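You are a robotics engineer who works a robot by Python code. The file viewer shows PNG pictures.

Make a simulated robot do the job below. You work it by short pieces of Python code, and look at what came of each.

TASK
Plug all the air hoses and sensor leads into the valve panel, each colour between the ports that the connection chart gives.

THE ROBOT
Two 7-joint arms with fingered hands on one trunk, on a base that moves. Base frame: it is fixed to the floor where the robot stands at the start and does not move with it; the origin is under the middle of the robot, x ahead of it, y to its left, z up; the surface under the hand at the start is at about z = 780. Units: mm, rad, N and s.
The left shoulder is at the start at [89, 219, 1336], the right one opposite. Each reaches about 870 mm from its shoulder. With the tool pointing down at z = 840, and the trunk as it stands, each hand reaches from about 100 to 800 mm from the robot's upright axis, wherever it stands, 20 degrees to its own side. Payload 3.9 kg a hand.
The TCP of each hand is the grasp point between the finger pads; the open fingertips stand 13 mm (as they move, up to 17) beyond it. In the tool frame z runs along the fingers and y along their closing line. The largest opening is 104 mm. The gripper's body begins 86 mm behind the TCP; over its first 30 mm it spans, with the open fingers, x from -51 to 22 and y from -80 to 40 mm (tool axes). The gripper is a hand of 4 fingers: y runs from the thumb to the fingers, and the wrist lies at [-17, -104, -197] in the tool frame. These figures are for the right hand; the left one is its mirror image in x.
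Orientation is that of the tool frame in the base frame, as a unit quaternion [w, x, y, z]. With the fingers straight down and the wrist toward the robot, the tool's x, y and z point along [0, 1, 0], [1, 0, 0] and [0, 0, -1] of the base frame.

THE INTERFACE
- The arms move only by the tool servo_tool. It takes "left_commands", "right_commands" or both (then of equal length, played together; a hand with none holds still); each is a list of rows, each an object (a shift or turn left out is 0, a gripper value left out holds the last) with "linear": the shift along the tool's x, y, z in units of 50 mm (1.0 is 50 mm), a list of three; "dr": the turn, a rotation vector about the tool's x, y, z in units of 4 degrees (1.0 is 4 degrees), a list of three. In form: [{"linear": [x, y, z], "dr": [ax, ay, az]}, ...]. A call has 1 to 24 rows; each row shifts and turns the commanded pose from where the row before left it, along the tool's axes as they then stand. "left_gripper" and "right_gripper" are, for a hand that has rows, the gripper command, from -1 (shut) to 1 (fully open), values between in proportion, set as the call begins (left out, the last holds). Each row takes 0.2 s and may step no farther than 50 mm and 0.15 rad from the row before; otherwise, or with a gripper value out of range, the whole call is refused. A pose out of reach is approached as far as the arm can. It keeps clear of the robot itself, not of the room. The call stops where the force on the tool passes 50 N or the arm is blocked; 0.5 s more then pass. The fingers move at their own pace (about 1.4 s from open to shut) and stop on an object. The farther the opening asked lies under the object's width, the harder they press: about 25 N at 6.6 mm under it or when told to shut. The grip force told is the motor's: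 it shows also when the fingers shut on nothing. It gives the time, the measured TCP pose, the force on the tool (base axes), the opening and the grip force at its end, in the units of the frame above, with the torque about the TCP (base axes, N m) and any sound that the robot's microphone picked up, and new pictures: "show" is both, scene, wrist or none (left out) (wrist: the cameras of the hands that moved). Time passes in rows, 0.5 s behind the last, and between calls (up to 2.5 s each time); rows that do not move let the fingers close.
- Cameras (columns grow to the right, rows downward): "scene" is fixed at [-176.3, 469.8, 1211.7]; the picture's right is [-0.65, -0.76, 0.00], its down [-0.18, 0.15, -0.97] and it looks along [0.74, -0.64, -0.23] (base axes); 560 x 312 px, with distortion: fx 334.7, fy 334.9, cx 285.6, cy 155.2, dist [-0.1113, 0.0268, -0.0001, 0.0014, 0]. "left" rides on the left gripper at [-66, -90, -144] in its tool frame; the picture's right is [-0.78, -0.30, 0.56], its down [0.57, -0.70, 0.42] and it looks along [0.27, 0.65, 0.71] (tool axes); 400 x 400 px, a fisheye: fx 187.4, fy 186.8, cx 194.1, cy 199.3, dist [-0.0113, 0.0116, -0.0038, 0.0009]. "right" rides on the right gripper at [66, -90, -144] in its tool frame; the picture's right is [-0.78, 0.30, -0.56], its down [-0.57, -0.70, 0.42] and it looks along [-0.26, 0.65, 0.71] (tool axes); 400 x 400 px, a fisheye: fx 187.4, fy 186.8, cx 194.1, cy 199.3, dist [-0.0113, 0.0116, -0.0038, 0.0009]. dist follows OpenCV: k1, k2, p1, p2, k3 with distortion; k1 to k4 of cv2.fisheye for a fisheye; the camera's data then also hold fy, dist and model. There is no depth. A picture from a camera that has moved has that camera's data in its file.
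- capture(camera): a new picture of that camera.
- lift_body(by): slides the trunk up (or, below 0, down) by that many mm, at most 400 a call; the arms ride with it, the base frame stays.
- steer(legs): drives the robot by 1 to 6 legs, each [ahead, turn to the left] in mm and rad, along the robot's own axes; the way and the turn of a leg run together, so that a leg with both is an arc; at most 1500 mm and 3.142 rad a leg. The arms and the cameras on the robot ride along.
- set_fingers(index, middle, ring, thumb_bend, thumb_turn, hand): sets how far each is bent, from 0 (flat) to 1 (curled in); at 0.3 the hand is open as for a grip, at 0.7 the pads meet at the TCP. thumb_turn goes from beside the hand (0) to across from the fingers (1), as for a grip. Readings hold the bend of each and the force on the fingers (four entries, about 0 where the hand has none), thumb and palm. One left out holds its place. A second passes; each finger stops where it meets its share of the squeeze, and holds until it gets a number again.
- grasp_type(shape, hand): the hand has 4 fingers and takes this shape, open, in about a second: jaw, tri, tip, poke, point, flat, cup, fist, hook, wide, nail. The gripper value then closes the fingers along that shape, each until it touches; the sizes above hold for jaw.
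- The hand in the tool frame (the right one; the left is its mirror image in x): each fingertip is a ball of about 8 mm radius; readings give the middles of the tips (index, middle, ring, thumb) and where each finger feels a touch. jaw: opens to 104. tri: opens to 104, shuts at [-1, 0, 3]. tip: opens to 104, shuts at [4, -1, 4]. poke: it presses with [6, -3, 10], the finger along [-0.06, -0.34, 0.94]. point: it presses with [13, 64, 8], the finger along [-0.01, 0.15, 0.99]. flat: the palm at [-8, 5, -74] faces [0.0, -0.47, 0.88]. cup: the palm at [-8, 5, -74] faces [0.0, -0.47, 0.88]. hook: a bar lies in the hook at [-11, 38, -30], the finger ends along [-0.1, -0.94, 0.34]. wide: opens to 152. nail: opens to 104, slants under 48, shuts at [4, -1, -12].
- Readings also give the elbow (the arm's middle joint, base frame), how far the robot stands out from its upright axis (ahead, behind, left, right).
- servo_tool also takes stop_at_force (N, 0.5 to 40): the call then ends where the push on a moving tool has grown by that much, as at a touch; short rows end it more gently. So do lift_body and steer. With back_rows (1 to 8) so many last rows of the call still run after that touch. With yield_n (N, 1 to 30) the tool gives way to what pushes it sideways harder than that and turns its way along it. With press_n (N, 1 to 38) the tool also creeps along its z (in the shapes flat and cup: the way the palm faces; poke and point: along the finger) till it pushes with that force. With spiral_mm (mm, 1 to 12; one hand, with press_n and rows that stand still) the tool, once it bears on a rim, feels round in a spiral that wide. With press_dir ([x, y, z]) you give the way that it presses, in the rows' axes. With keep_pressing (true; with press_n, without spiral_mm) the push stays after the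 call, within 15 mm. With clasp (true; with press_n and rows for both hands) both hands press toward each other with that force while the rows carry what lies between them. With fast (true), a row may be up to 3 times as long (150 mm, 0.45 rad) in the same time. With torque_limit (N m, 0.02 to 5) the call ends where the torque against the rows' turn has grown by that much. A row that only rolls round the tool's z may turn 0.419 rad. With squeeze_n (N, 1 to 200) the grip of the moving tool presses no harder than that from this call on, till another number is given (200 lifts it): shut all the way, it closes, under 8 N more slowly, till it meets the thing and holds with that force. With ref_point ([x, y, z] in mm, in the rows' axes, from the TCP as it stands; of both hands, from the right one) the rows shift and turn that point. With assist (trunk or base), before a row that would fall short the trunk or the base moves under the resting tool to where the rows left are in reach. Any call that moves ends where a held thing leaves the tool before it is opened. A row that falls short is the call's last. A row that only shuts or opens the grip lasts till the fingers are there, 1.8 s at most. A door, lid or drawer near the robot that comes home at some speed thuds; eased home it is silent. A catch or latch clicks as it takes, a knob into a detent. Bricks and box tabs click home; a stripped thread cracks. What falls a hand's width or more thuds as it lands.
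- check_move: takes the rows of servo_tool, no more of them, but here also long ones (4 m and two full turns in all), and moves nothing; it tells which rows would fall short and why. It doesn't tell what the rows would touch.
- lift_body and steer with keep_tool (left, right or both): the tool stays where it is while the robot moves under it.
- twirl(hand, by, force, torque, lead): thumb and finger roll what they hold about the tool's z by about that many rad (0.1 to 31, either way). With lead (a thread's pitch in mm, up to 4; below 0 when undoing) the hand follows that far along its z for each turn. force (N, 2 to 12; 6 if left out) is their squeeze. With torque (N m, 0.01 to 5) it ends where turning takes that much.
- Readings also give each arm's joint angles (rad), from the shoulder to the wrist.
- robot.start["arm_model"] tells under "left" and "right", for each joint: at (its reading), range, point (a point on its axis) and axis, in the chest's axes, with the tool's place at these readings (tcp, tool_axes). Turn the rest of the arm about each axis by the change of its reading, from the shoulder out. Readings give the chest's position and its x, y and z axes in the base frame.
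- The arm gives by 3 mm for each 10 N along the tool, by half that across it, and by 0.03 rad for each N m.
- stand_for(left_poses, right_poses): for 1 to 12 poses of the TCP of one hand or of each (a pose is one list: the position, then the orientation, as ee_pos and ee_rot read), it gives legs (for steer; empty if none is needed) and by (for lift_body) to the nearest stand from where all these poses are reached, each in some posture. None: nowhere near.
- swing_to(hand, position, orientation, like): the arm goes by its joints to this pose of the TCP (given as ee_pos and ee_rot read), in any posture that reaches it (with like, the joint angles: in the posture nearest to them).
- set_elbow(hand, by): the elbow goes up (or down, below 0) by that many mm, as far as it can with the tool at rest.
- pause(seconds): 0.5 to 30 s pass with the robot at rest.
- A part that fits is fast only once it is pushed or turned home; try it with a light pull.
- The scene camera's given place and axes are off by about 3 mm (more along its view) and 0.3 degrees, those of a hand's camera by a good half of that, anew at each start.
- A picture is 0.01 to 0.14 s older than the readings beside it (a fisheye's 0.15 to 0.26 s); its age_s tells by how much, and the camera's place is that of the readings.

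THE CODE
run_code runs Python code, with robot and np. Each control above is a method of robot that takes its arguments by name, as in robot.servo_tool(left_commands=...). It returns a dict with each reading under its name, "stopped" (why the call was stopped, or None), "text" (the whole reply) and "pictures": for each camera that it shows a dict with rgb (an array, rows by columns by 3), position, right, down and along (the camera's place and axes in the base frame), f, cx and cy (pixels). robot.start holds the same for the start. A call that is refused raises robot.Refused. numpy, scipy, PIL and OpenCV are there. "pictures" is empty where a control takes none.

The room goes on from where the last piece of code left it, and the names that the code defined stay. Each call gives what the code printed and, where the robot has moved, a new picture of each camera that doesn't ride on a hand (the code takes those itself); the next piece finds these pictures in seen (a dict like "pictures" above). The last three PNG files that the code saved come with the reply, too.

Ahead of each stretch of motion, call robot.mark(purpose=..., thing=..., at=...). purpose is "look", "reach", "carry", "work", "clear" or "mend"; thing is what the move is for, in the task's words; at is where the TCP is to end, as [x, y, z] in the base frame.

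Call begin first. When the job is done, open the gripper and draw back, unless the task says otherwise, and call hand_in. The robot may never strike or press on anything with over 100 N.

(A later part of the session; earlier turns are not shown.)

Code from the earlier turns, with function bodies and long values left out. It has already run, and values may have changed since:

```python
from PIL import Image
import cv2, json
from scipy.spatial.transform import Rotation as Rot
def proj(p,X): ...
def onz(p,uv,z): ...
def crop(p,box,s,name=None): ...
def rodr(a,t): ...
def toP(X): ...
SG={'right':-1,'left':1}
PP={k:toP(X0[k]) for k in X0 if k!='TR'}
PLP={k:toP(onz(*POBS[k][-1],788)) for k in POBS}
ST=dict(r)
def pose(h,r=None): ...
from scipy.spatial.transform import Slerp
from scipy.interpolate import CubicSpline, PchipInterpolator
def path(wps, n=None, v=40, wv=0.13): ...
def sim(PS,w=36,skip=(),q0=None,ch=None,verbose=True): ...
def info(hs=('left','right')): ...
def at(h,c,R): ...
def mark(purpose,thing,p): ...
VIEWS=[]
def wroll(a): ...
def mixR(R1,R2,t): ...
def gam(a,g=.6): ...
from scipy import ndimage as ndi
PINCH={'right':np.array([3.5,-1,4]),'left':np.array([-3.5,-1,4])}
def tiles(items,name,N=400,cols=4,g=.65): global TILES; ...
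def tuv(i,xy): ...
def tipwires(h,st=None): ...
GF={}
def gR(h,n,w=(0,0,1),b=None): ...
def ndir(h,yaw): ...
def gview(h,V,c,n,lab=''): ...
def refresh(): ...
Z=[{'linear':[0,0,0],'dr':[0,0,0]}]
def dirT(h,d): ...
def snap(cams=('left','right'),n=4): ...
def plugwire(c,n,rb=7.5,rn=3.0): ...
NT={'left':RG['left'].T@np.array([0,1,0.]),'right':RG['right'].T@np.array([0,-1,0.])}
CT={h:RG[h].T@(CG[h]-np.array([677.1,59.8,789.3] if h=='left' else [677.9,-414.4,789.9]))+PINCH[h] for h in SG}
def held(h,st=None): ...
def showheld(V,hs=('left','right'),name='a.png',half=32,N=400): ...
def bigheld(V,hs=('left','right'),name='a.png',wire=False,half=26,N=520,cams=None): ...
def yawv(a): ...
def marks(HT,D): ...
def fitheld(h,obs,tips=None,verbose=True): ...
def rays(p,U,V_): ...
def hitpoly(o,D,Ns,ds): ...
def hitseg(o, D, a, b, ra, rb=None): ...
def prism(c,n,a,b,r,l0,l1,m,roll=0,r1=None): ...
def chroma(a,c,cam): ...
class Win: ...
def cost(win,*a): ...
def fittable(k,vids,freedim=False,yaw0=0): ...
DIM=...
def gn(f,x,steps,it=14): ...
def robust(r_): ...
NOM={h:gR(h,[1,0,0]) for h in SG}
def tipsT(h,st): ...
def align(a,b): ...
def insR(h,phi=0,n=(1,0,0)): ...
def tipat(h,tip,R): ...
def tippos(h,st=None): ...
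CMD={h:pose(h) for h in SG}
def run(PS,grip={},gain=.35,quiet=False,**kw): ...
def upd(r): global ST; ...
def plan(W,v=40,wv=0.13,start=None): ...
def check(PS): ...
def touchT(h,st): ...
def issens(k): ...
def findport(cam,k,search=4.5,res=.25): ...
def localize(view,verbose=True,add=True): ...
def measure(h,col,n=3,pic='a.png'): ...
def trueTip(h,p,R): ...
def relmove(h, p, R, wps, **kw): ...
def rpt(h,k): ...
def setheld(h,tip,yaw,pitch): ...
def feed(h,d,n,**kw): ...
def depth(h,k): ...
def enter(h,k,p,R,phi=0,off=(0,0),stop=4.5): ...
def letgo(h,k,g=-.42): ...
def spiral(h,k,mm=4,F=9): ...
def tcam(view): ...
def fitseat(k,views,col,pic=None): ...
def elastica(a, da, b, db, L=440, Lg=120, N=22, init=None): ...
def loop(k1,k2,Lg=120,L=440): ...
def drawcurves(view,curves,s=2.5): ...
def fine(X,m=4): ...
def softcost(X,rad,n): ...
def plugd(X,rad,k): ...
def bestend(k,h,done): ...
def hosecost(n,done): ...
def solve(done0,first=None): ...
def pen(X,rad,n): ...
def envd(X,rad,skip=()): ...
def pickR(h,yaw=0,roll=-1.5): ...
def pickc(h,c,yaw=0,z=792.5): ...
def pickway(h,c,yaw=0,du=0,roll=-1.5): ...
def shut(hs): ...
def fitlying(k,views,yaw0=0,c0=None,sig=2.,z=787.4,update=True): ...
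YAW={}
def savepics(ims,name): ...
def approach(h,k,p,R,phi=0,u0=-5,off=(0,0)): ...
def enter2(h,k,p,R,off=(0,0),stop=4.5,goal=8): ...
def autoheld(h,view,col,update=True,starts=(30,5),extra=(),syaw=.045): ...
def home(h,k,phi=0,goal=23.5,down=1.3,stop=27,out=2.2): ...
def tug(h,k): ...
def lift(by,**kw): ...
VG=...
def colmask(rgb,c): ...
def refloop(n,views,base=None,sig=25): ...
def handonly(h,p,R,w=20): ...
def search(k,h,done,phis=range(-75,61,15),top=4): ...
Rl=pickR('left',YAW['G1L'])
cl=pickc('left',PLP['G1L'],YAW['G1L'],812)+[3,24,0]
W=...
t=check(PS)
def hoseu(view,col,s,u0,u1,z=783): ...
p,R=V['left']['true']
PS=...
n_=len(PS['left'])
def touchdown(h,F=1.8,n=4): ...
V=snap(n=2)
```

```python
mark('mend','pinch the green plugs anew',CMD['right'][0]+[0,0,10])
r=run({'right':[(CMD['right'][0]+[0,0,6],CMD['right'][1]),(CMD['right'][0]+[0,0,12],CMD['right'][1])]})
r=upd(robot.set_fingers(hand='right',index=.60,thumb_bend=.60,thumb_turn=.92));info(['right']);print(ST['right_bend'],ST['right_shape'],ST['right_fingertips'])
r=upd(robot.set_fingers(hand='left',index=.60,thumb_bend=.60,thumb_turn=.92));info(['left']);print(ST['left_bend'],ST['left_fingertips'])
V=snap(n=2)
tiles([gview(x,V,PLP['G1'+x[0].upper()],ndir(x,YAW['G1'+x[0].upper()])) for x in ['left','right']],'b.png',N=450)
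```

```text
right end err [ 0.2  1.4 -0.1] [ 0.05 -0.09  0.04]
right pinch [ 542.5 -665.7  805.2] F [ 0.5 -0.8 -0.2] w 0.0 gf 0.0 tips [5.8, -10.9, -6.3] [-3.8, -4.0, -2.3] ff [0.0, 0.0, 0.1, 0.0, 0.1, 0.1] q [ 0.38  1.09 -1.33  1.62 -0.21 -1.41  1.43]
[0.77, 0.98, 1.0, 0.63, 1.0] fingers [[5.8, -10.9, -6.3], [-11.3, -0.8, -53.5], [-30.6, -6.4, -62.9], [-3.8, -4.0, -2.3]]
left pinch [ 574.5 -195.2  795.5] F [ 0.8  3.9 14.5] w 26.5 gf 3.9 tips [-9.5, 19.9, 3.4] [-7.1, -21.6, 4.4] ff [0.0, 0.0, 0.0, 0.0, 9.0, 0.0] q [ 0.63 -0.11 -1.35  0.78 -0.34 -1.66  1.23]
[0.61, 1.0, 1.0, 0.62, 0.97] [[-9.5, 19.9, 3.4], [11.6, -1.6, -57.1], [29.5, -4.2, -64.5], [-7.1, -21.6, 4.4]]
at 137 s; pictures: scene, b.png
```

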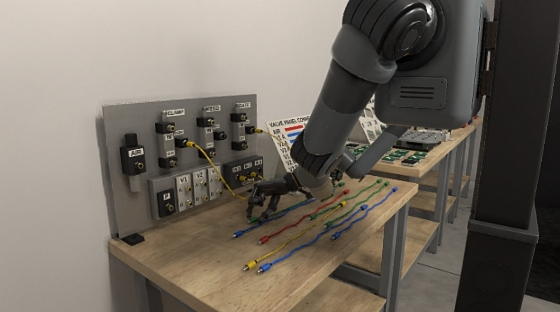

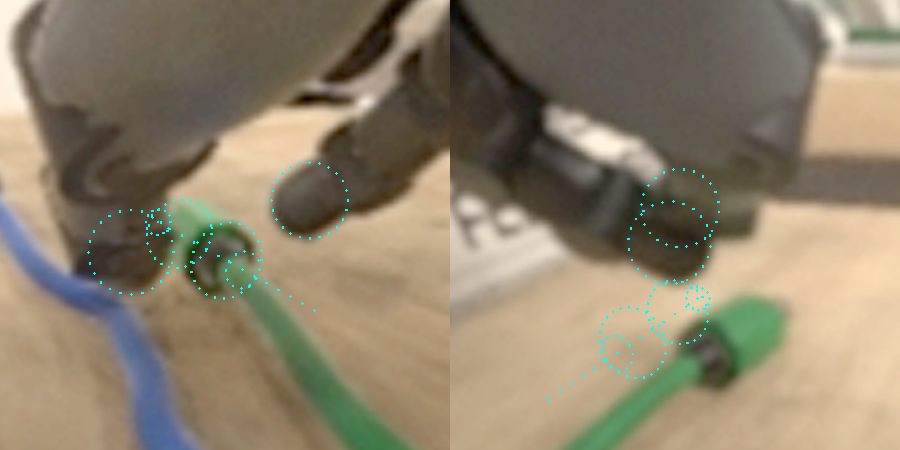

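```python
pl,Rl_=CMD['left']
r=run({'left':[(pl+[0,0,8],Rl_),(pl+[0,0,14],Rl_),(pl+[0,0,14],Rl_)],'right':[CMD['right']]*3},grip={'right':-.3});info();print(ST['left_bend'],ST['right_bend'],ST['right_shape'])
```

```text
left end err [0.1 0.3 0.3] [-0.18 -0.11 -0.15]
right end err [1.2 2.  0.8] [-0.05 -0.   -0.09]
left pinch [ 573.9 -195.4  804.2] F [-0.1 -0.1 -0.6] w 33.7 gf 0.0 tips [-9.5, 19.9, 3.4] [-6.9, -29.3, 4.0] ff [0.0, 0.1, 0.0, 0.1, 0.0, 0.1] q [ 0.65 -0.08 -1.39  0.86 -0.29 -1.7   1.24]
right pinch [ 543.6 -664.7  805.6] F [-0.6 -0.1  0.1] w 35.8 gf 0.1 tips [8.8, 25.1, 4.1] [-0.2, -26.7, 3.2] ff [0.0, 0.0, 0.1, 0.0, 0.0, 0.0] q [ 0.39  1.08 -1.33  1.62 -0.21 -1.42  1.43]
[0.61, 1.0, 1.0, 0.58, 0.95] [0.56, 0.93, 0.95, 0.56, 1.0] tip
at 139 s; pictures: scene
```

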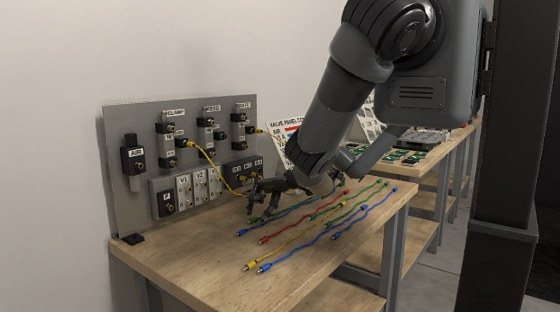

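```python
for x in ['left','right']:
    r=upd(robot.set_fingers(hand=x,index=.61,thumb_bend=.645,thumb_turn=.915));info([x]);print(ST[x+'_bend'])
V=snap(n=3);localize(V['left'])
im=[fitlying('G1L',[V['left']],yaw0=8,sig=4,z=786.6),fitlying('G1R',[V['right']],c0=[527,-668,787],yaw0=-6,sig=6,z=786.6)]
savepics([np.hstack(im)],'a.png')
tiles([gview(x,V,PLP['G1'+x[0].upper()],ndir(x,YAW['G1'+x[0].upper()])) for x in ['left','right']],'b.png',N=450)
print([(s,hoseu(V['left'],'b',s,525,565)) for s in range(-170,-221,-10)])
```

```text
left pinch [ 573.9 -195.4  804.2] F [0.  0.1 0.4] w 22.8 gf 0.0 tips [-7.8, 19.2, 3.5] [-10.4, -19.5, 4.4] ff [0.0, 0.0, 0.0, 0.1, 0.0, 0.0] q [ 0.65 -0.08 -1.39  0.86 -0.29 -1.7   1.24]
[0.62, 1.0, 1.0, 0.65, 0.93]
right pinch [ 541.9 -665.7  806.1] F [0.5 0.1 2.1] w 22.5 gf 1.5 tips [7.3, 18.9, 3.4] [13.6, -17.8, 1.9] ff [0.0, 0.1, 0.0, 0.0, 2.4, 0.0] q [ 0.39  1.09 -1.33  1.62 -0.2  -1.42  1.42]
[0.61, 0.93, 0.95, 0.62, 0.91]
loc v77 [-0.16  0.15  0.97 -0.04 -0.06 -0.03] {'FI': [-0.4, -1.3], 'FO': [-0.3, -1.4], 'GO': [-0.3, -1.7], 'V3A': [-0.4, -1.0], 'V3B': [-0.3, -1.4]} rms 0.3
G1L [ 574.2 -191.1  786.6] moved [ 1.6  2.5 -0. ] yaw 9.0 cost 476
G1R [ 529.7 -667.2  787. ] moved [2.7 0.8 0.4] yaw -17.6 cost 537
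[(-170, 540.6), (-180, 539.1), (-190, 538.1), (-200, 538.4), (-210, 539.1), (-220, 540.7)]
at 141 s; pictures: scene, a.png, b.png
```

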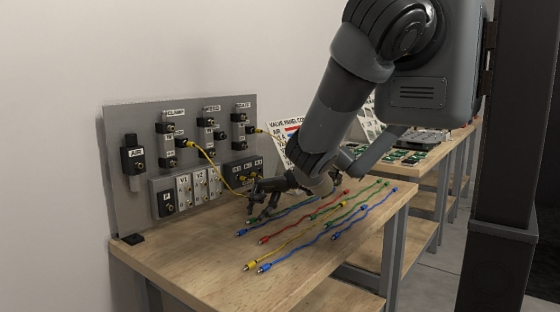

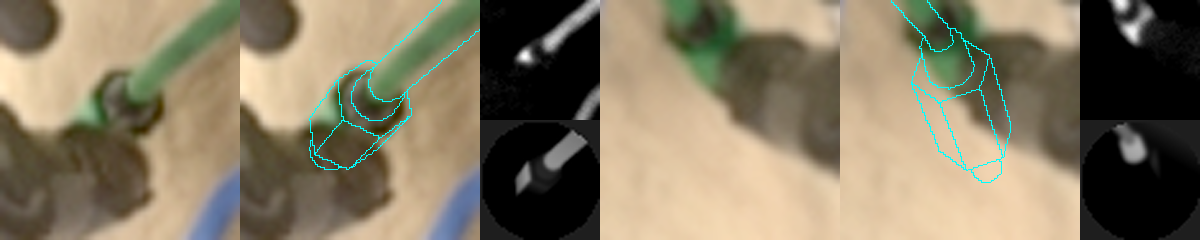

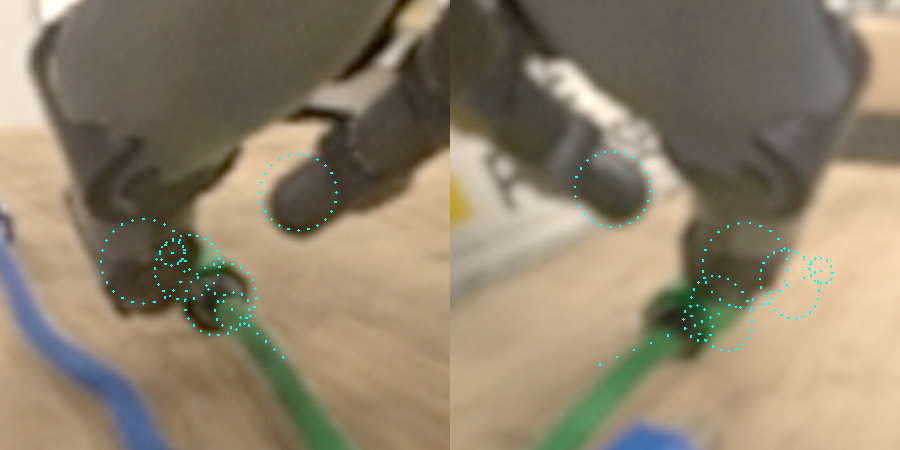

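```python
for x in ['left','right']:
    r=upd(robot.set_fingers(hand=x,thumb_bend=.625,thumb_turn=.958));info([x]);print(ST[x+'_bend'])
V=snap(n=3);localize(V['left'])
tiles([gview(x,V,PLP['G1'+x[0].upper()],ndir(x,YAW['G1'+x[0].upper()]))[:3]+([],x) for x in ['left','right']],'b.png',N=600)
```

```text
left pinch [ 574.3 -196.2  803. ] F [-1.5  0.  -0.2] w 24.3 gf 0.0 tips [-7.8, 19.2, 3.5] [-5.8, -19.4, 2.8] ff [0.1, 0.0, 0.0, 0.1, 0.0, 0.0] q [ 0.65 -0.08 -1.39  0.86 -0.29 -1.7   1.24]
[0.62, 1.0, 1.0, 0.61, 0.97]
right pinch [ 543.6 -664.9  804.7] F [-0.1  0.2 -0.1] w 23.9 gf 0.0 tips [7.3, 18.9, 3.4] [6.3, -21.0, 4.2] ff [0.0, 0.0, 0.1, 0.1, 0.1, 0.0] q [ 0.39  1.08 -1.33  1.62 -0.21 -1.41  1.43]
[0.61, 0.93, 0.95, 0.63, 0.97]
loc v79 [-0.19  0.86  0.43 -0.08 -0.02  0.07] {'FI': [-1.6, -0.5], 'FO': [-1.4, -0.7], 'GO': [-1.4, -0.7], 'V3A': [-1.5, -0.4], 'V3B': [-1.4, -0.7]} rms 0.3
at 143 s; pictures: scene, b.png
```

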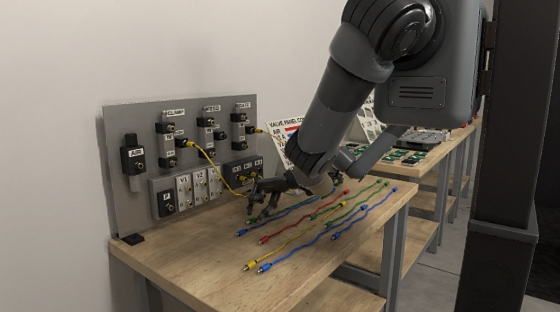

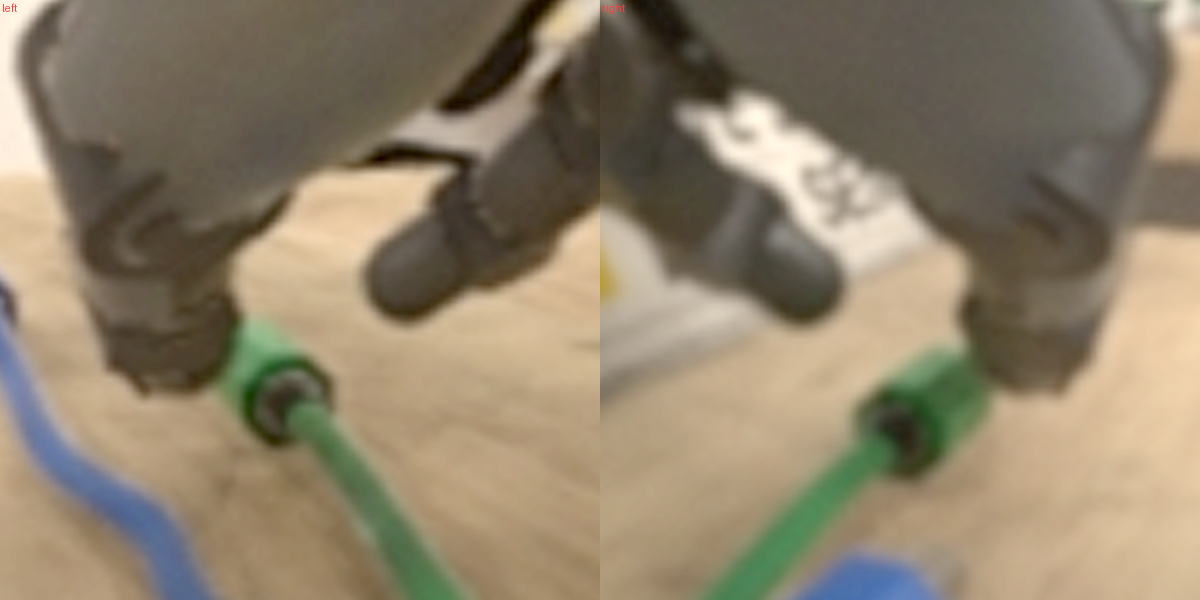

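```python
def chroma(a,c,cam):
    a=a.astype(float);R_,G_,B_=a[...,0],a[...,1],a[...,2]
    return {'Y':G_-1.1*B_,'G':G_-.88*R_,'B':B_-.8*R_,'R':R_-1.15*G_}[c]/(a.sum(-1)+70)*350
def fitdim(k,vids):
    h='left' if k[-1]=='L' else 'right';c0=np.r_[PLP[k][:2],786.8];wins=[Win(tcam(VIEWS[v]),c0,k[0],half=20,ss=2) for v in vids]
    def f(x):
        dm=dict(DIM['A']);dm.update(af=x[6],L=x[7],rb=x[8],rb2=x[9],rc=x[10]);res=[]
        for w in wins:
            r_,reg=w.model(c0+x[:3],ndir(h,x[3]),np.radians(30),x[4:6],dm);res+=[robust(r_),[np.sqrt(reg/.06)]]
        return np.r_[np.concatenate(res),x[:2]/1.5,x[2]/.4,(x[7]-12)/.5,x[4]/.3,(x[5]+.1)/.15]
    x,e,C=gn(f,[0,0,0,0,0,-.1,6.5,11.8,4.5,4,2.9],[.4,.4,.3,1.2,.04,.04,.25,.3,.25,.25,.2]);f(x);print(k,x.round(2));return np.hstack([w.pic(240) for w in wins])
ims=[fitdim('B1R',[72]),fitdim('RR',[72]),fitdim('RL',[68])]
savepics(ims,'a.png')
```

```text
B1R [-0.88 -2.03 -0.56 -4.22  0.14 -0.09  6.72 11.57  4.67  5.18  3.09]
RR [-1.11 -1.54  0.14 -1.11 -0.11 -0.21  6.65 11.16  4.39  4.46  2.81]
RL [-0.01  2.17  0.05  0.35  0.   -0.1   7.08 12.05  6.48  2.34  2.88]
at 143 s; pictures: a.png
```

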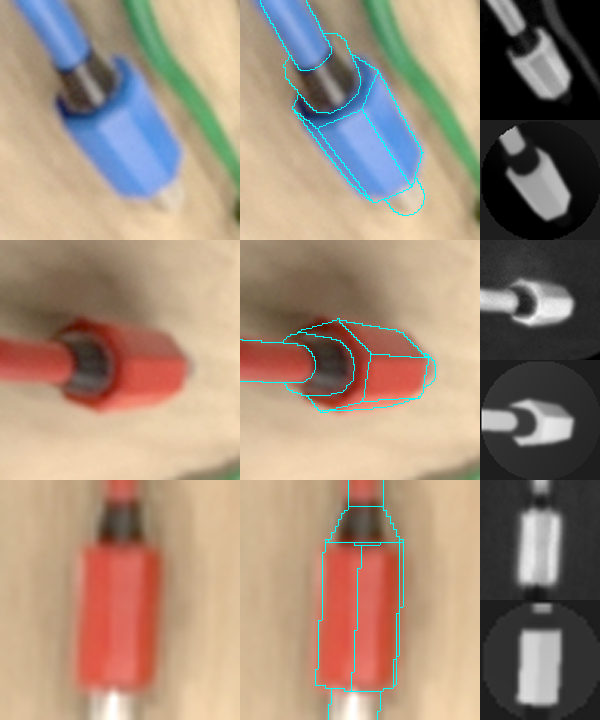

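```python
DIM={'Y':dict(af=6.75,L=11.7,rb=4.6,rb2=3.6,lb=7.5,rc=2.1,rn=3.,ln=13.),'A':dict(af=6.7,L=11.7,rb=4.7,rb2=3.8,lb=7.5,rc=2.9,rn=4.,ln=13.)}
def fitlying(k,views,yaw0=0,c0=None,sig=2.,z=786.9,update=True,syaw=5):
    h='left' if k[-1]=='L' else 'right';dm=DIM['Y' if k[0]=='Y' else 'A'];c0=np.r_[(PLP[k] if c0 is None else np.asarray(c0,float))[:2],z]
    wins=[Win(tcam(v),c0,k[0],half=22) for v in views]
    for w,v in zip(wins,views):
        if v['cam']!='scene' and 'st' in v:
            hh=v['cam'];p,R=v.get('true',v['tool']);th=p+R@tipsT(hh,v['st'])[1];bk=R@np.array([0,-.25,-.97])
            w.w*=np.clip(1-2*w.down(np.isfinite(hitseg(w.o,w.D,th-3*bk,th+25*bk,9.5,11))),0,1)
    def f(x):
        res=[]
        for w in wins:
            r_,reg=w.model(c0+x[:3],ndir(h,x[3]),np.radians(30),x[4:6],dm);res+=[robust(r_),[np.sqrt(reg/.06)]]
        return np.r_[np.concatenate(res),x[:2]/sig,x[2]/.4,(x[3]-yaw0)/syaw,x[4]/.3,(x[5]+.1)/.15]
    x,e,C=gn(f,[0,0,0,yaw0,0,-.1],[.4,.4,.3,1.2,.04,.04]);f(x)
    print(k,(c0+x[:3]).round(1),'moved',x[:3].round(1),'yaw %.1f'%x[3],'cost %.0f'%e)
    if update: PLP[k]=c0+x[:3];YAW[k]=x[3]
    return np.hstack([w.pic(240) for w in wins])
c1=onz(tcam(V['left']),tuv(0,(265,378)),787);c2=onz(tcam(V['right']),tuv(1,(925,405)),787);print(c1,c2)
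im=[fitlying('G1L',[V['left']],c0=c1,yaw0=8,sig=3,syaw=8),fitlying('G1R',[V['right']],c0=c2,yaw0=-3,sig=3,syaw=8)]
savepics([np.hstack(im)],'a.png')
for x in SG:
    y=np.array([-SG[x]*1.2,24,.3]);y/=np.linalg.norm(y);z=np.array([0,0,1.])-y*y[2];z/=np.linalg.norm(z)
    GF[x]=np.array([np.cross(y,z),y,z]).T;PINCH[x]=np.array([-SG[x]*6.8,-.6,3.6]);NOM[x]=gR(x,[1,0,0])
def pickR(h,yaw=0,roll=-3): return gR(h,ndir(h,yaw),wroll(roll))
```

```text
[ 574.69576023 -187.52615122  787.        ] [ 539.68247412 -661.80186944  787.        ]
G1L [ 575.3 -187.4  786.3] moved [ 0.6  0.2 -0.6] yaw 8.7 cost 144
G1R [ 539.4 -662.7  786.1] moved [-0.3 -0.9 -0.8] yaw -0.5 cost 134
at 143 s; pictures: a.png
```

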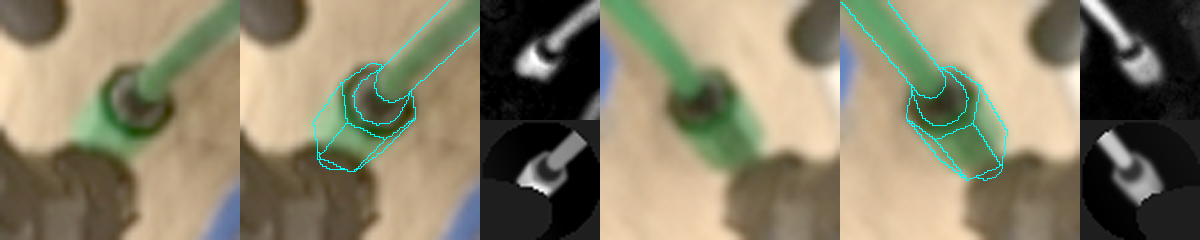

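```python
mark('reach','first green hose, both plugs',pickc('left',PLP['G1L'],YAW['G1L'],789))
PS={}
for x in SG:
    kk='G1'+x[0].upper();p,R=V[x].get('true',V[x]['tool'])
    PS.update(relmove(x,p,R,[at(x,pickc(x,PLP[kk],YAW[kk],793)+ndir(x,YAW[kk]),pickR(x,YAW[kk]))],v=4,wv=.05))
n_=max(len(PS[x]) for x in PS);PS={x:path([CMD[x],PS[x][-1]],n=n_) for x in PS}
q=sim(PS,24,skip=('table',));r=run(PS);info()
def touchdown(h,F=1.8):
    r=feed(h,[0,0,-9],5,stop_at_force=F);info([h]);print(np.round(tipwires(h),1).tolist())
touchdown('left');touchdown('right')
V=snap(n=2)
tiles([gview(x,V,PLP['G1'+x[0].upper()],ndir(x,YAW['G1'+x[0].upper()]))[:3]+([],x) for x in ['left','right']],'b.png',N=400)
```

```text
right n 7 ikerr 0 margin (np.float64(0.61), 0, 6) q [ 0.41  1.16 -1.37  1.66 -0.16 -1.25  1.27] [('chart', (31.8, 6, 6)), ('~y0', (87.3, 0, 52)), ('chest', (192.9, 0, 58)), ('inblk', (221.8, 0, 44))]
left n 7 ikerr 0 margin (np.float64(0.31), 0, 6) q [ 0.63  0.08 -1.41  1.08 -0.25 -1.59  1.  ] [('~yC', (-11.1, 0, 8)), ('~y0', (22.2, 0, 53)), ('chest', (23.5, 0, 58)), ('IN1', (75.7, 0, 9))]
arm-arm (69, 0)
right end err [ 0.1 -0.2 -0. ] [ 0.03  0.18 -0.02]
left end err [ 0.4 -0.7 -0.2] [-0.19 -0.35  0.31]
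left pinch [ 575.1 -189.5  793.4] F [-0.2  0.3 -0.4] w 24.4 gf 0.2 tips [-7.8, 19.2, 3.5] [-5.8, -19.4, 2.8] ff [0.0, 0.0, 0.1, 0.1, 0.0, 0.0] q [ 0.67  0.1  -1.46  1.1  -0.19 -1.6   1.04]
right pinch [ 538.8 -662.4  793.3] F [-0.2 -1.5 -0.1] w 23.9 gf 0.1 tips [7.3, 18.9, 3.4] [6.3, -21.0, 4.2] ff [0.0, 0.1, 0.1, 0.1, 0.0, 0.0] q [ 0.4   1.15 -1.36  1.66 -0.16 -1.25  1.26]
>> stopped in row 5 (left hand): the force on the tool changed by as much as was asked; the commanded pose now lies on the row's line, as far along as the tool got
left pinch [ 574.3 -189.7  791.3] F [-0.   0.4  2.4] w 23.8 gf 1.1 tips [-7.4, 19.2, 4.7] [-5.8, -19.4, 2.8] ff [2.3, 0.0, 0.0, 0.1, 0.0, 0.0] q [ 0.67  0.09 -1.46  1.08 -0.19 -1.59  1.05]
[[594.0, -191.7, 790.2], [555.7, -187.4, 792.6]]
>> stopped in row 3 (right hand): the force on the tool changed by as much as was asked; the commanded pose now lies on the row's line, as far along as the tool got
right pinch [ 538.9 -661.1  791.5] F [-0.2  0.6  0.9] w 25.7 gf 0.1 tips [8.6, 21.0, 2.9] [6.3, -21.0, 4.2] ff [0.3, 0.0, 0.1, 0.1, 0.0, 0.0] q [ 0.4   1.15 -1.36  1.66 -0.17 -1.25  1.26]
[[560.5, -660.0, 790.4], [518.5, -661.2, 791.6]]
at 147 s; pictures: scene, b.png
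```

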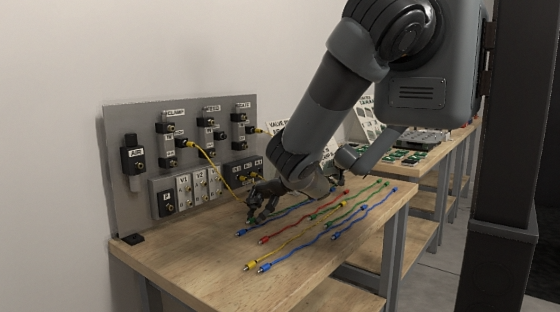

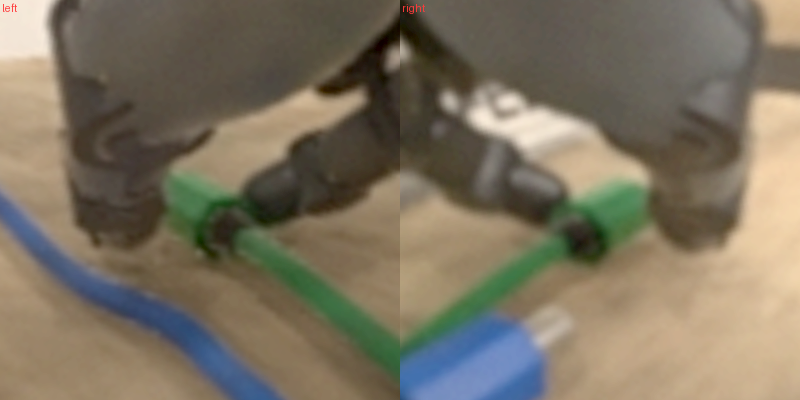

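```python
def pickR(h,yaw=0,roll=0): return gR(h,ndir(h,yaw),wroll(roll))
PS={}
for x,ang in [('left',3.4),('right',2.2)]:
    pc,Rc=CMD[x];piv=pc+Rc@np.array(ST[x+'_fingertips'][0]);Re=rodr([0,-1,0],np.radians(ang))
    PS[x]=path([CMD[x],(piv+Re@(pc-piv)+[0,0,-.5],Re@Rc)],n=2)
r=run(PS,gain=0);info()
for x in ['left','right']:
    r=upd(robot.set_fingers(hand=x,index=.74,thumb_bend=.76));info([x]);print(ST[x+'_bend'],r.get(x+'_touch'),np.round(tipwires(x),1).tolist())
V=snap(n=2)
for x in SG: setheld(x,[27.5,0,-3],0,0)
ws=[autoheld(x,V[x],'G') for x in ['left','right']];savepics([np.hstack([w.pic(300) for w in ws])],'a.png')
```

```text
left end err [-1.1 -0.  -0.4] [-0.14 -0.14  0.12]
right end err [ 0.3 -0.7  0.1] [-0.14 -0.05  0.12]
left pinch [ 573.2 -189.8  789.5] F [ 0.4 -0.5  3.5] w 25.0 gf 1.2 tips [-7.5, 20.3, 4.4] [-5.2, -19.7, 2.7] ff [2.6, 0.0, 0.0, 0.1, 0.9, 0.0] q [ 0.66  0.09 -1.48  1.07 -0.24 -1.6   1.11]
right pinch [ 539.1 -661.8  790.2] F [ 0.8  0.7 -0.6] w 22.3 gf 0.0 tips [7.8, 18.3, 2.7] [6.3, -21.0, 4.2] ff [0.0, 0.0, 0.0, 0.1, 0.0, 0.0] q [ 0.38  1.14 -1.36  1.65 -0.22 -1.25  1.31]
left pinch [ 572.9 -189.5  789.3] F [0.6 1.3 3.2] w 11.0 gf 10.4 tips [-7.0, 11.3, 4.4] [-5.3, -14.4, 4.1] ff [8.5, 0.1, 0.0, 0.0, 11.5, 0.1] q [ 0.66  0.09 -1.48  1.07 -0.24 -1.6   1.1 ]
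[0.67, 1.0, 1.0, 0.69, 0.99] [[-7.3, 5.9, 3.7], None, None, [-5.8, -11.1, 6.0]] [[584.7, -190.5, 789.3], [559.3, -186.4, 789.3]]
right pinch [ 539.1 -662.2  792.1] F [-2.3 -0.5  3.9] w 9.7 gf 17.1 tips [8.8, 30.1, 5.1] [8.0, 5.6, -1.4] ff [18.3, 0.0, 0.0, 0.0, 16.0, 0.0] q [ 0.38  1.14 -1.36  1.65 -0.22 -1.25  1.31]
[0.52, 0.93, 0.95, 0.77, 0.98] [[10.9, 26.8, 5.6], None, None, [9.6, 11.4, -0.2]] [[569.8, -663.0, 790.7], [545.3, -657.9, 794.8]]
left v83 c [ 0.4  1.3 -1.5] yaw -1.2 pitch 1.9 roll 24 tip [26.4  0.8 -0.7] cost 190 | touch [[0.4, -7.5, -0.4], [1.9, 10.9, -2.1]]
right v84 c [  4.1  15.1 -15. ] yaw -1.4 pitch 6.6 roll 0 tip [ 29.9  14.5 -12. ] cost 262 | touch [[-0.6, 27.6, -3.1], [-4.4, 12.1, 1.0]]
at 151 s; pictures: scene, a.png
```

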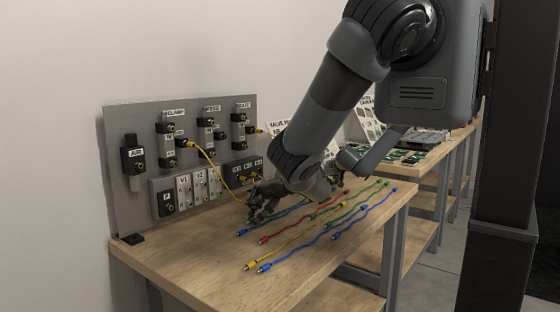

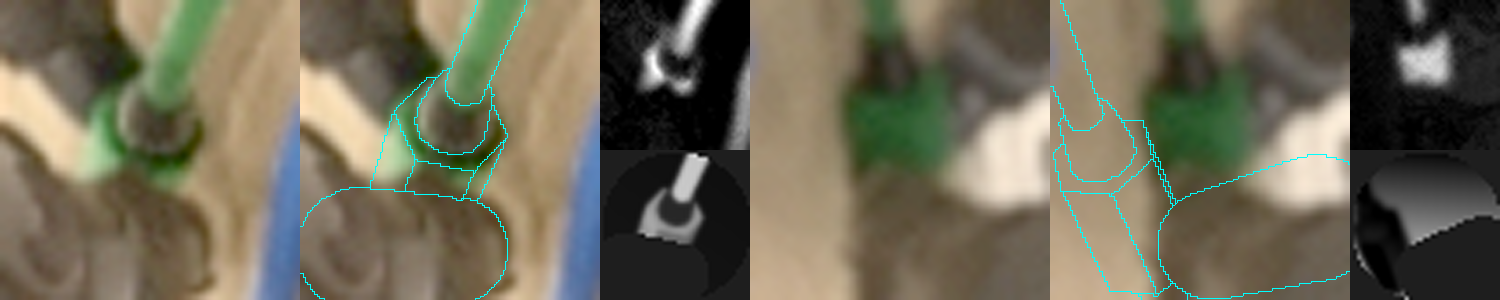

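```python
im0=crop(V['right'],(140,170,230,270),5)
mark('mend','pinch the right green plug anew',CMD['right'][0])
r=run({'right':[(CMD['right'][0]+[0,0,2],CMD['right'][1])]},gain=0,quiet=True)
r=upd(robot.set_fingers(hand='right',index=.50,thumb_bend=.68));info(['right']);print(ST['right_bend'],r.get('right_touch'))
V=snap(('right',),n=3)
savepics([gam(np.hstack([np.array(im0),np.array(crop(V['right'],(140,170,230,270),5))]))],'a.png')
tiles([(tcam(V['right']),np.array([555,-662,788.]),45,[],'')],'b.png',N=600)
```

```text
right pinch [ 538.5 -663.5  792.2] F [ 0.1  0.7 -0.5] w 35.2 gf 0.2 tips [9.6, 34.1, 3.8] [4.8, -16.1, 3.9] ff [0.1, 0.0, 0.0, 0.0, 0.0, 0.0] q [ 0.38  1.15 -1.36  1.65 -0.22 -1.25  1.31]
[0.5, 0.93, 0.95, 0.68, 0.98] None
at 153 s; pictures: scene, a.png, b.png
```

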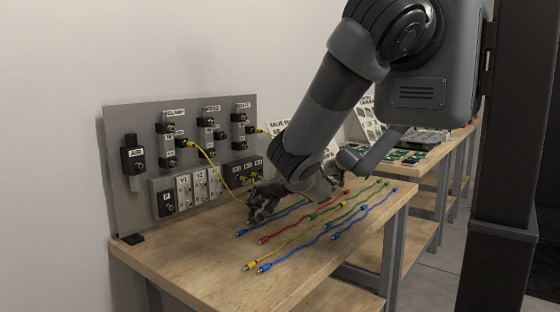

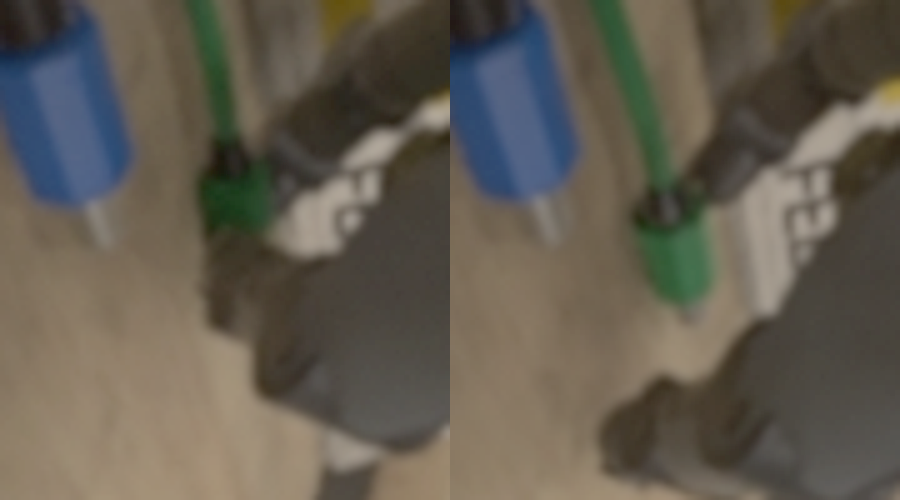

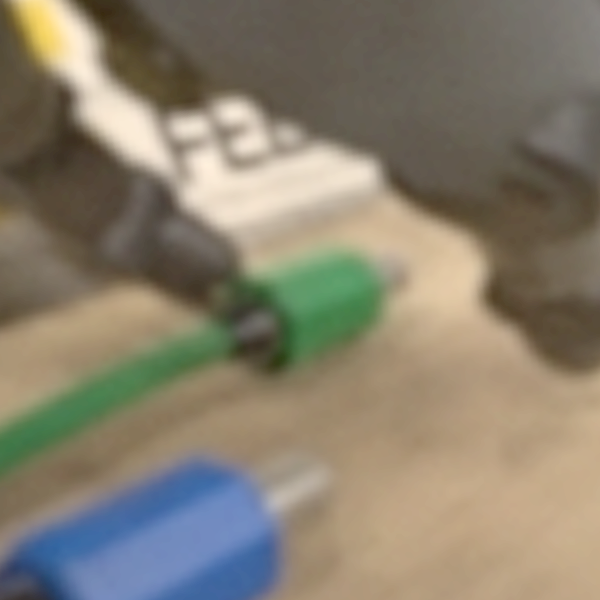

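```python
def upd(r):
    global ST
    ST={k:v for k,v in ST.items() if not k.endswith('_touch')};ST.update({k:v for k,v in r.items() if k!='pictures'})
    for line in r['text'].split('\n'):
        if not any(line.startswith(k) for k in ['left_','right_','time','trunk','robot x','stands','chest','left joints','right joints']): print('>>',line)
    return r
print(r['text'])
c2=onz(tcam(V['right']),tuv(0,(312,307)),787);print(c2)
savepics([fitlying('G1R',[V['right']],c0=c2,yaw0=0,sig=3,syaw=8)],'a.png')
```

```text
time: 153.2
left_ee_pos: [600.4, -59.1, 797.0]
left_ee_rot: [-0.287, 0.605, 0.682, 0.295]
left_force: [0.1, 1.0, 2.9]
left_mean force: [-0.02, 0.44, 3.7]
left_ft_torque: [0.01, 0.06, -0.03]
left_grip_width: 11.0
left_grip_force: 9.7
left_shape: fingers
left_bend: [0.67, 1.0, 1.0, 0.69, 0.98]
left_finger forces: [8.4, 0.0, 0.0, 0.0, 11.8, 0.0]
left_fingertips: [[-7.0, 11.3, 4.4], [11.6, -1.6, -57.1], [29.5, -4.2, -64.5], [-5.3, -14.4, 4.1]]
left_touch: [[-7.2, 5.5, 3.7], -, -, [-7.4, -11.5, 6.4]]
left_joint angles: [0.658, 0.087, -1.482, 1.07, -0.237, -1.599, 1.101]
left_elbow: [295.5, 40.7, 1062.7]
right_ee_pos: [670.1, -533.0, 799.7]
right_ee_rot: [0.321, 0.588, 0.7, -0.249]
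right_force: [-0.1, 0.7, -0.5]
right_mean force: [-0.27, 0.11, -0.04]
right_ft_torque: [0.01, 0.01, -0.01]
right_grip_width: 35.2
right_grip_force: 0.2
right_shape: fingers
right_bend: [0.5, 0.93, 0.95, 0.68, 0.98]
right_finger forces: [0.1, 0.0, 0.0, 0.0, 0.0, 0.0]
right_fingertips: [[9.6, 34.1, 3.8], [-10.4, -3.6, -46.5], [-30.3, -6.3, -53.8], [4.8, -16.1, 3.9]]
right_joint angles: [0.382, 1.148, -1.361, 1.651, -0.215, -1.251, 1.307]
right_elbow: [378.0, -624.7, 1163.4]
trunk travel left (down, up): [-745.0, 195.0]
robot x, y, heading: [97.8, -216.1, 0.258]
stands out: [558.0, 235.0, 289.0, 536.0]
chest position: [101.1, -216.0, 1292.4]
chest axes: [[0.9675, 0.253, 0.0003], [-0.253, 0.9675, 0.0001], [-0.0003, -0.0002, 1.0]]
[ 553.32301154 -662.74143218  787.        ]
G1R [ 555.4 -662.8  786.4] moved [ 2.  -0.1 -0.5] yaw -1.9 cost 77
at 153 s; pictures: a.png
```

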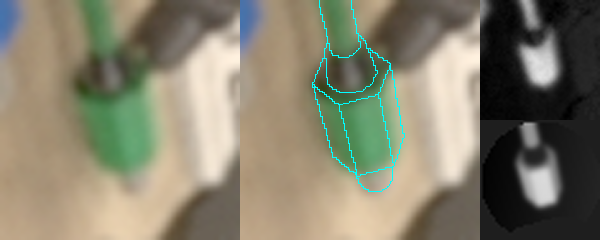

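```python
def setmode(h,m):
    y=np.array([-SG[h]*7.7,31,.5]) if m=='grip' else np.array([-SG[h]*1.5,25,.3]);y/=np.linalg.norm(y);z=np.array([0,0,1.])-y*y[2];z/=np.linalg.norm(z)
    GF[h]=np.array([np.cross(y,z),y,z]).T;PINCH[h]=np.array([-SG[h]*3.9,-1,3.7]) if m=='grip' else np.array([-SG[h]*6.3,-1.5,4.]);NOM[h]=gR(h,[1,0,0])
h='right';setmode(h,'grip');setmode('left','fing');setheld('left',[27,0,-2.5],0,0)
def pickR(h,yaw=0,roll=-1.5): return gR(h,ndir(h,yaw),wroll(roll))
kk='G1R';p,R=pose(h);Rp=pickR(h,YAW[kk])
PS=relmove(h,p,R,[at(h,pickc(h,PLP[kk],YAW[kk],806)+[-8,0,0],mixR(R,Rp,.5)),at(h,pickc(h,PLP[kk],YAW[kk],806),Rp),at(h,pickc(h,PLP[kk],YAW[kk],794),Rp)],v=8,wv=.06)
q=sim(PS,24,skip=('table',));r=run(PS,grip={h:-.54});info([h])
touchdown(h)
V=snap((h,),n=2)
tiles([gview(h,V,PLP[kk],ndir(h,YAW[kk]))],'b.png',N=400)
```

```text
right n 7 ikerr 0 margin (np.float64(0.61), 4, 6) q [ 0.4   1.03 -1.33  1.55 -0.22 -1.38  1.42] [('chart', (18.9, 6, 6)), ('~y0', (73.7, 6, 52)), ('chest', (185.5, 6, 58)), ('inblk', (208.1, 4, 44))]
arm-arm (91, 4)
right end err [-0.1 -0.8 -0.3] [-0.12  0.2  -0.06]
right pinch [ 555.7 -658.7  793.6] F [ 0.5 -0.  -0.5] w 24.5 gf 0.0 tips [8.0, 18.0, 3.6] [0.1, -20.0, 3.1] ff [0.0, 0.0, 0.1, 0.0, 0.0, 0.0] q [ 0.39  1.03 -1.32  1.54 -0.22 -1.38  1.42]
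>> stopped in row 4 (right hand): the force on the tool changed by as much as was asked; the commanded pose now lies on the row's line, as far along as the tool got
right pinch [ 555.1 -659.5  789.9] F [-0.9 -0.   1.3] w 22.4 gf 0.0 tips [8.0, 17.9, 4.9] [0.1, -20.0, 3.1] ff [0.7, 0.1, 0.0, 0.0, 0.7, 0.0] q [ 0.38  1.02 -1.32  1.53 -0.23 -1.37  1.42]
[[574.4, -661.3, 789.2], [535.8, -658.1, 790.0]]
at 156 s; pictures: scene, b.png
```

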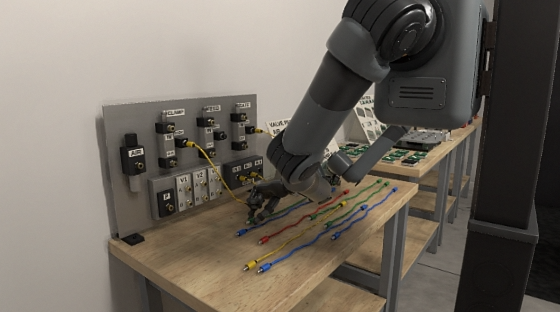

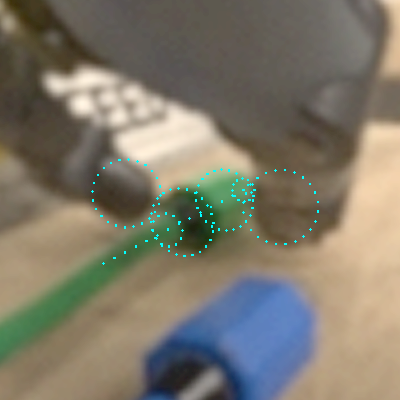

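```python
def shut(hs):
    r=upd(robot.servo_tool(**{h+'_commands':Z*2 for h in hs},**{h+'_gripper':-1 for h in hs}));info(hs)
    for h in hs: setheld(h,[27.5,0,-3],0,0);print(h,'touch',ST.get(h+'_touch'))
shut(['right'])
def hosesim(PS,Lg=100,step=2):
    X=None;out=[]
    n=len(next(iter(PS.values())))
    for i in list(range(0,n,step))+[n-1]:
        e=[]
        for h in ['left','right']:
            if h in PS or h not in ANCH:
                p,R=PS[h][i] if h in PS else CMD[h];nn=R@NT[h];e+=[p+R@CT[h]-19*nn,-nn]
            else: e+=[PP[ANCH[h]]-[31,0,0],np.array([-1.,0,0])]
        if X is not None:
            t=np.linspace(0,1,len(X))[:,None];X=X+(1-t)*(e[0]-X[0])+t*(e[2]-X[-1])
        else: X=np.linspace(e[0],e[2],23)+np.sin(np.linspace(0,np.pi,23))[:,None]*np.array([-1,0,-.5])*np.sqrt(max(440**2-np.sum((e[0]-e[2])**2),0))*.35
        X=elastica(*e,L=440,Lg=Lg,init=X);j=X[:,2].argmin()
        out.append('%d:d%.0f low%s'%(i,np.linalg.norm(e[0]-e[2]),X[j].round().astype(int).tolist()))
    print(' '.join(out));return X
ANCH={}
def joint(W,v=30,wv=.11):
    # same number of waypoints for both hands, reached together
    st={h:[CMD[h]]+W[h] for h in W};m=len(next(iter(st.values())))
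    d=[max(max(np.linalg.norm(st[h][i+1][0]-st[h][i][0])/v,Rot.from_matrix(st[h][i][1].T@st[h][i+1][1]).magnitude()/wv) for h in W) for i in range(m-1)]
    d=np.maximum(d,.8);t=np.r_[0,np.cumsum(d)];n=int(np.ceil(t[-1]+1));w_=np.ones(n);w_[0]=w_[-1]=.5;tt=np.minimum(np.cumsum(w_)/w_.sum()*t[-1],t[-1])
    return {h:list(zip(PchipInterpolator(t,np.array([x[0] for x in st[h]]),axis=0)(tt),Slerp(t,Rot.from_matrix(np.array([x[1] for x in st[h]])))(tt).as_matrix())) for h in W}
pl,Rl_=CMD['left'];pr_,Rr_=CMD['right']
W={'left':[(pl+[-3,0,22],Rl_),(pl+[-75,-2,38],Rl_),at('left',[485,-130,930],gR('left',yawv(55))),at('left',[520,-40,930],gR('left',yawv(20))),at('left',[590,-35,875],insR('left',15)),tipat('left',PP['V2B']+[-42,48,6],insR('left',20))],
   'right':[(pr_+[-3,0,22],Rr_),(pr_+[-70,3,38],Rr_),at('right',[470,-520,925],gR('right',yawv(-60))),at('right',[480,-350,935],gR('right',yawv(-25))),at('right',[545,-295,990],gR('right',yawv(-5))),tipat('right',PP['GI']+[-85,15,-20],insR('right'))]}
PS=joint(W);q=sim(PS,16,skip=('table',));t=check(PS);X=hosesim(PS)
```

```text
right pinch [ 555.9 -659.1  790.4] F [0.6 0.6 3.1] w 7.8 gf 21.7 tips [7.9, 11.7, 4.6] [-0.5, -15.1, 3.0] ff [4.7, 0.0, 0.0, 0.0, 1.9, 0.0] q [ 0.39  1.02 -1.32  1.53 -0.23 -1.37  1.42]
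right touch [[9.2, 9.6, 10.3], None, None, [1.9, -7.8, 3.1]]
left n 23 ikerr 0 margin (np.float64(0.1), 22, 7) q [ 0.95  0.99 -1.62  1.3  -2.38 -0.56  2.91] [('~yC', (-13.9, 0, 8)), ('chest', (48.3, 0, 58)), ('V1B', (58.8, 22, 10)), ('~y0', (58.9, 0, 53))]
right n 23 ikerr 0 margin (np.float64(0.2), 10, 4) q [ 0.94  1.38 -1.44  2.24 -0.25 -0.41  0.74] [('chart', (27.7, 0, 6)), ('~y0', (45.9, 12, 0)), ('chest', (56.3, 12, 52)), ('GS', (86.4, 22, 10))]
arm-arm (90, 2)
check: every row is in reach
0:d436 low[554, -444, 783] 2:d432 low[503, -424, 782] 4:d424 low[471, -415, 783] 6:d398 low[443, -379, 807] 8:d368 low[416, -333, 827] 10:d344 low[395, -288, 829] 12:d324 low[385, -234, 830] 14:d303 low[384, -191, 833] 16:d280 low[401, -157, 832] 18:d281 low[448, -123, 832] 20:d296 low[502, -109, 840] 22:d306 low[554, -110, 845] 22:d306 low[554, -110, 845]
at 157 s; pictures: scene
```

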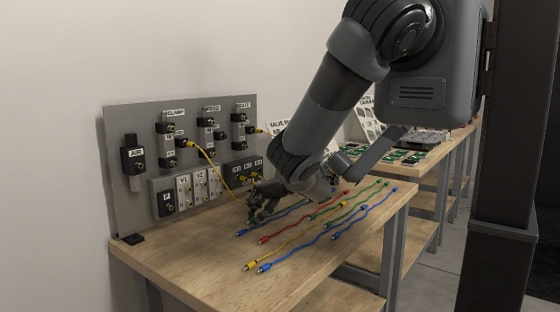

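```python
def settle(hs):
    r=run({h:[(CMD[h][0]+[0,0,1.5],CMD[h][1]),(CMD[h][0]+[0,0,3],CMD[h][1])] for h in hs},gain=0,quiet=True);info(hs)
    ok=True
    for h in hs:
        t=touchT(h,ST);print(h,'touch',ST.get(h+'_touch'));ok&=t is not None and np.linalg.norm(t[0]-t[1])>11.5
    return ok
ok=settle(['left','right']);print(ok)
pl,Rl_=CMD['left'];pr_,Rr_=CMD['right']
W['left'][:2]=[(pl+[-3,1,35],Rl_),(pl+[-70,0,58],Rl_)];W['right'][:2]=[(pr_+[-3,-2,35],Rr_),(pr_+[-65,-1,58],Rr_)]
PS=joint(W);q=sim(PS,16,skip=('table',));t=check(PS)
if ok and 'short' not in t:
    mark('carry','first green hose to V2 B and GATE IN',PS['left'][-1][0])
    r=run(PS);info()
    V=snap(n=3)
    ws=[autoheld(x,V[x],'G') for x in ['left','right']];savepics([np.hstack([w.pic(300) for w in ws])],'a.png')
    for x in SG: localize(V[x])
    Image.fromarray(np.hstack([cv2.resize(V[x]['rgb'],(700,700),interpolation=cv2.INTER_CUBIC) for x in ['left','right']])).save('b.png')
```

```text
left pinch [ 572.6 -188.   792.9] F [ 0.  -0.4 -0.1] w 11.2 gf 8.2 tips [-7.0, 11.3, 4.4] [-7.5, -15.1, 4.0] ff [8.2, 0.1, 0.1, 0.1, 8.4, 0.0] q [ 0.66  0.09 -1.48  1.09 -0.24 -1.61  1.1 ]
right pinch [ 555.7 -660.5  791.8] F [-0.1 -0.5  0.1] w 9.5 gf 11.3 tips [7.9, 11.2, 4.2] [-0.3, -14.3, 2.8] ff [10.5, 0.0, 0.0, 0.0, 10.5, 0.0] q [ 0.39  1.03 -1.31  1.54 -0.23 -1.37  1.41]
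left touch [[-7.6, 6.2, 3.8], None, None, [-8.1, -8.1, 4.8]]
right touch [[6.3, 5.8, 3.8], None, None, [2.3, -8.0, 3.6]]
True
left n 23 ikerr 0 margin (np.float64(0.1), 22, 7) q [ 0.94  1.   -1.61  1.3  -2.39 -0.56  2.91] [('~yC', (-9.6, 0, 8)), ('chest', (50.2, 0, 58)), ('~y0', (58.6, 0, 53)), ('V1B', (58.8, 22, 10))]
right n 23 ikerr 0 margin (np.float64(0.2), 10, 4) q [ 0.94  1.38 -1.43  2.24 -0.25 -0.42  0.73] [('chart', (29.5, 0, 6)), ('~y0', (45.9, 12, 0)), ('chest', (55.8, 12, 52)), ('GS', (86.4, 22, 10))]
arm-arm (94, 3)
check: every row is in reach
left end err [ 0.5  1.3 -1.2] [0.12 0.24 0.24]
right end err [ 0.7 -0.1 -0.1] [-0.01  0.05  0.04]
left pinch [644.6 -78.3 852.3] F [-0.  -0.5  0.1] w 10.8 gf 7.7 tips [-8.3, 11.5, 3.8] [-7.5, -15.1, 4.0] ff [7.8, 0.0, 0.0, 0.1, 7.8, 0.0] q [ 0.97  0.99 -1.67  1.29 -2.34 -0.58  2.89]
right pinch [ 601.4 -302.  1060.5] F [-0.7  0.6 -0.5] w 9.9 gf 11.8 tips [7.9, 11.2, 4.2] [-0.3, -14.3, 2.8] ff [10.6, 0.0, 0.0, 0.0, 10.4, 0.0] q [ 0.92  1.38 -1.42  2.24 -0.25 -0.42  0.72]
left v87 c [-0.5 -0.6 -1.9] yaw 3.2 pitch 3.8 roll 31 tip [25.4  0.8 -0.2] cost 95 | touch [[-1.3, -7.0, -0.7], [0.1, 6.3, -1.8]]
right v88 c [ 2.1  0.  -1. ] yaw 1.4 pitch 9.2 roll 22 tip [27.7  0.7  3.1] cost 43 | touch [[-0.4, 7.3, -0.7], [0.2, -7.1, 0.4]]
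loc v88 [-0.07 -0.18  0.01  0.    0.03 -0.03] {'FO': [0.4, -0.3], 'GI': [0.3, -0.0], 'GO': [0.1, 0.3], 'V3A': [0.1, 0.4], 'V3B': [0.2, 0.2]} rms 0.2
loc v87 [ 0.18  0.9  -0.03 -0.02  0.    0.06] {'P': [-1.2, 0.1], 'V1B': [-1.0, 0.1], 'V3B': [-1.4, -0.2]} rms 0.2
at 165 s; pictures: scene, a.png, b.png
```

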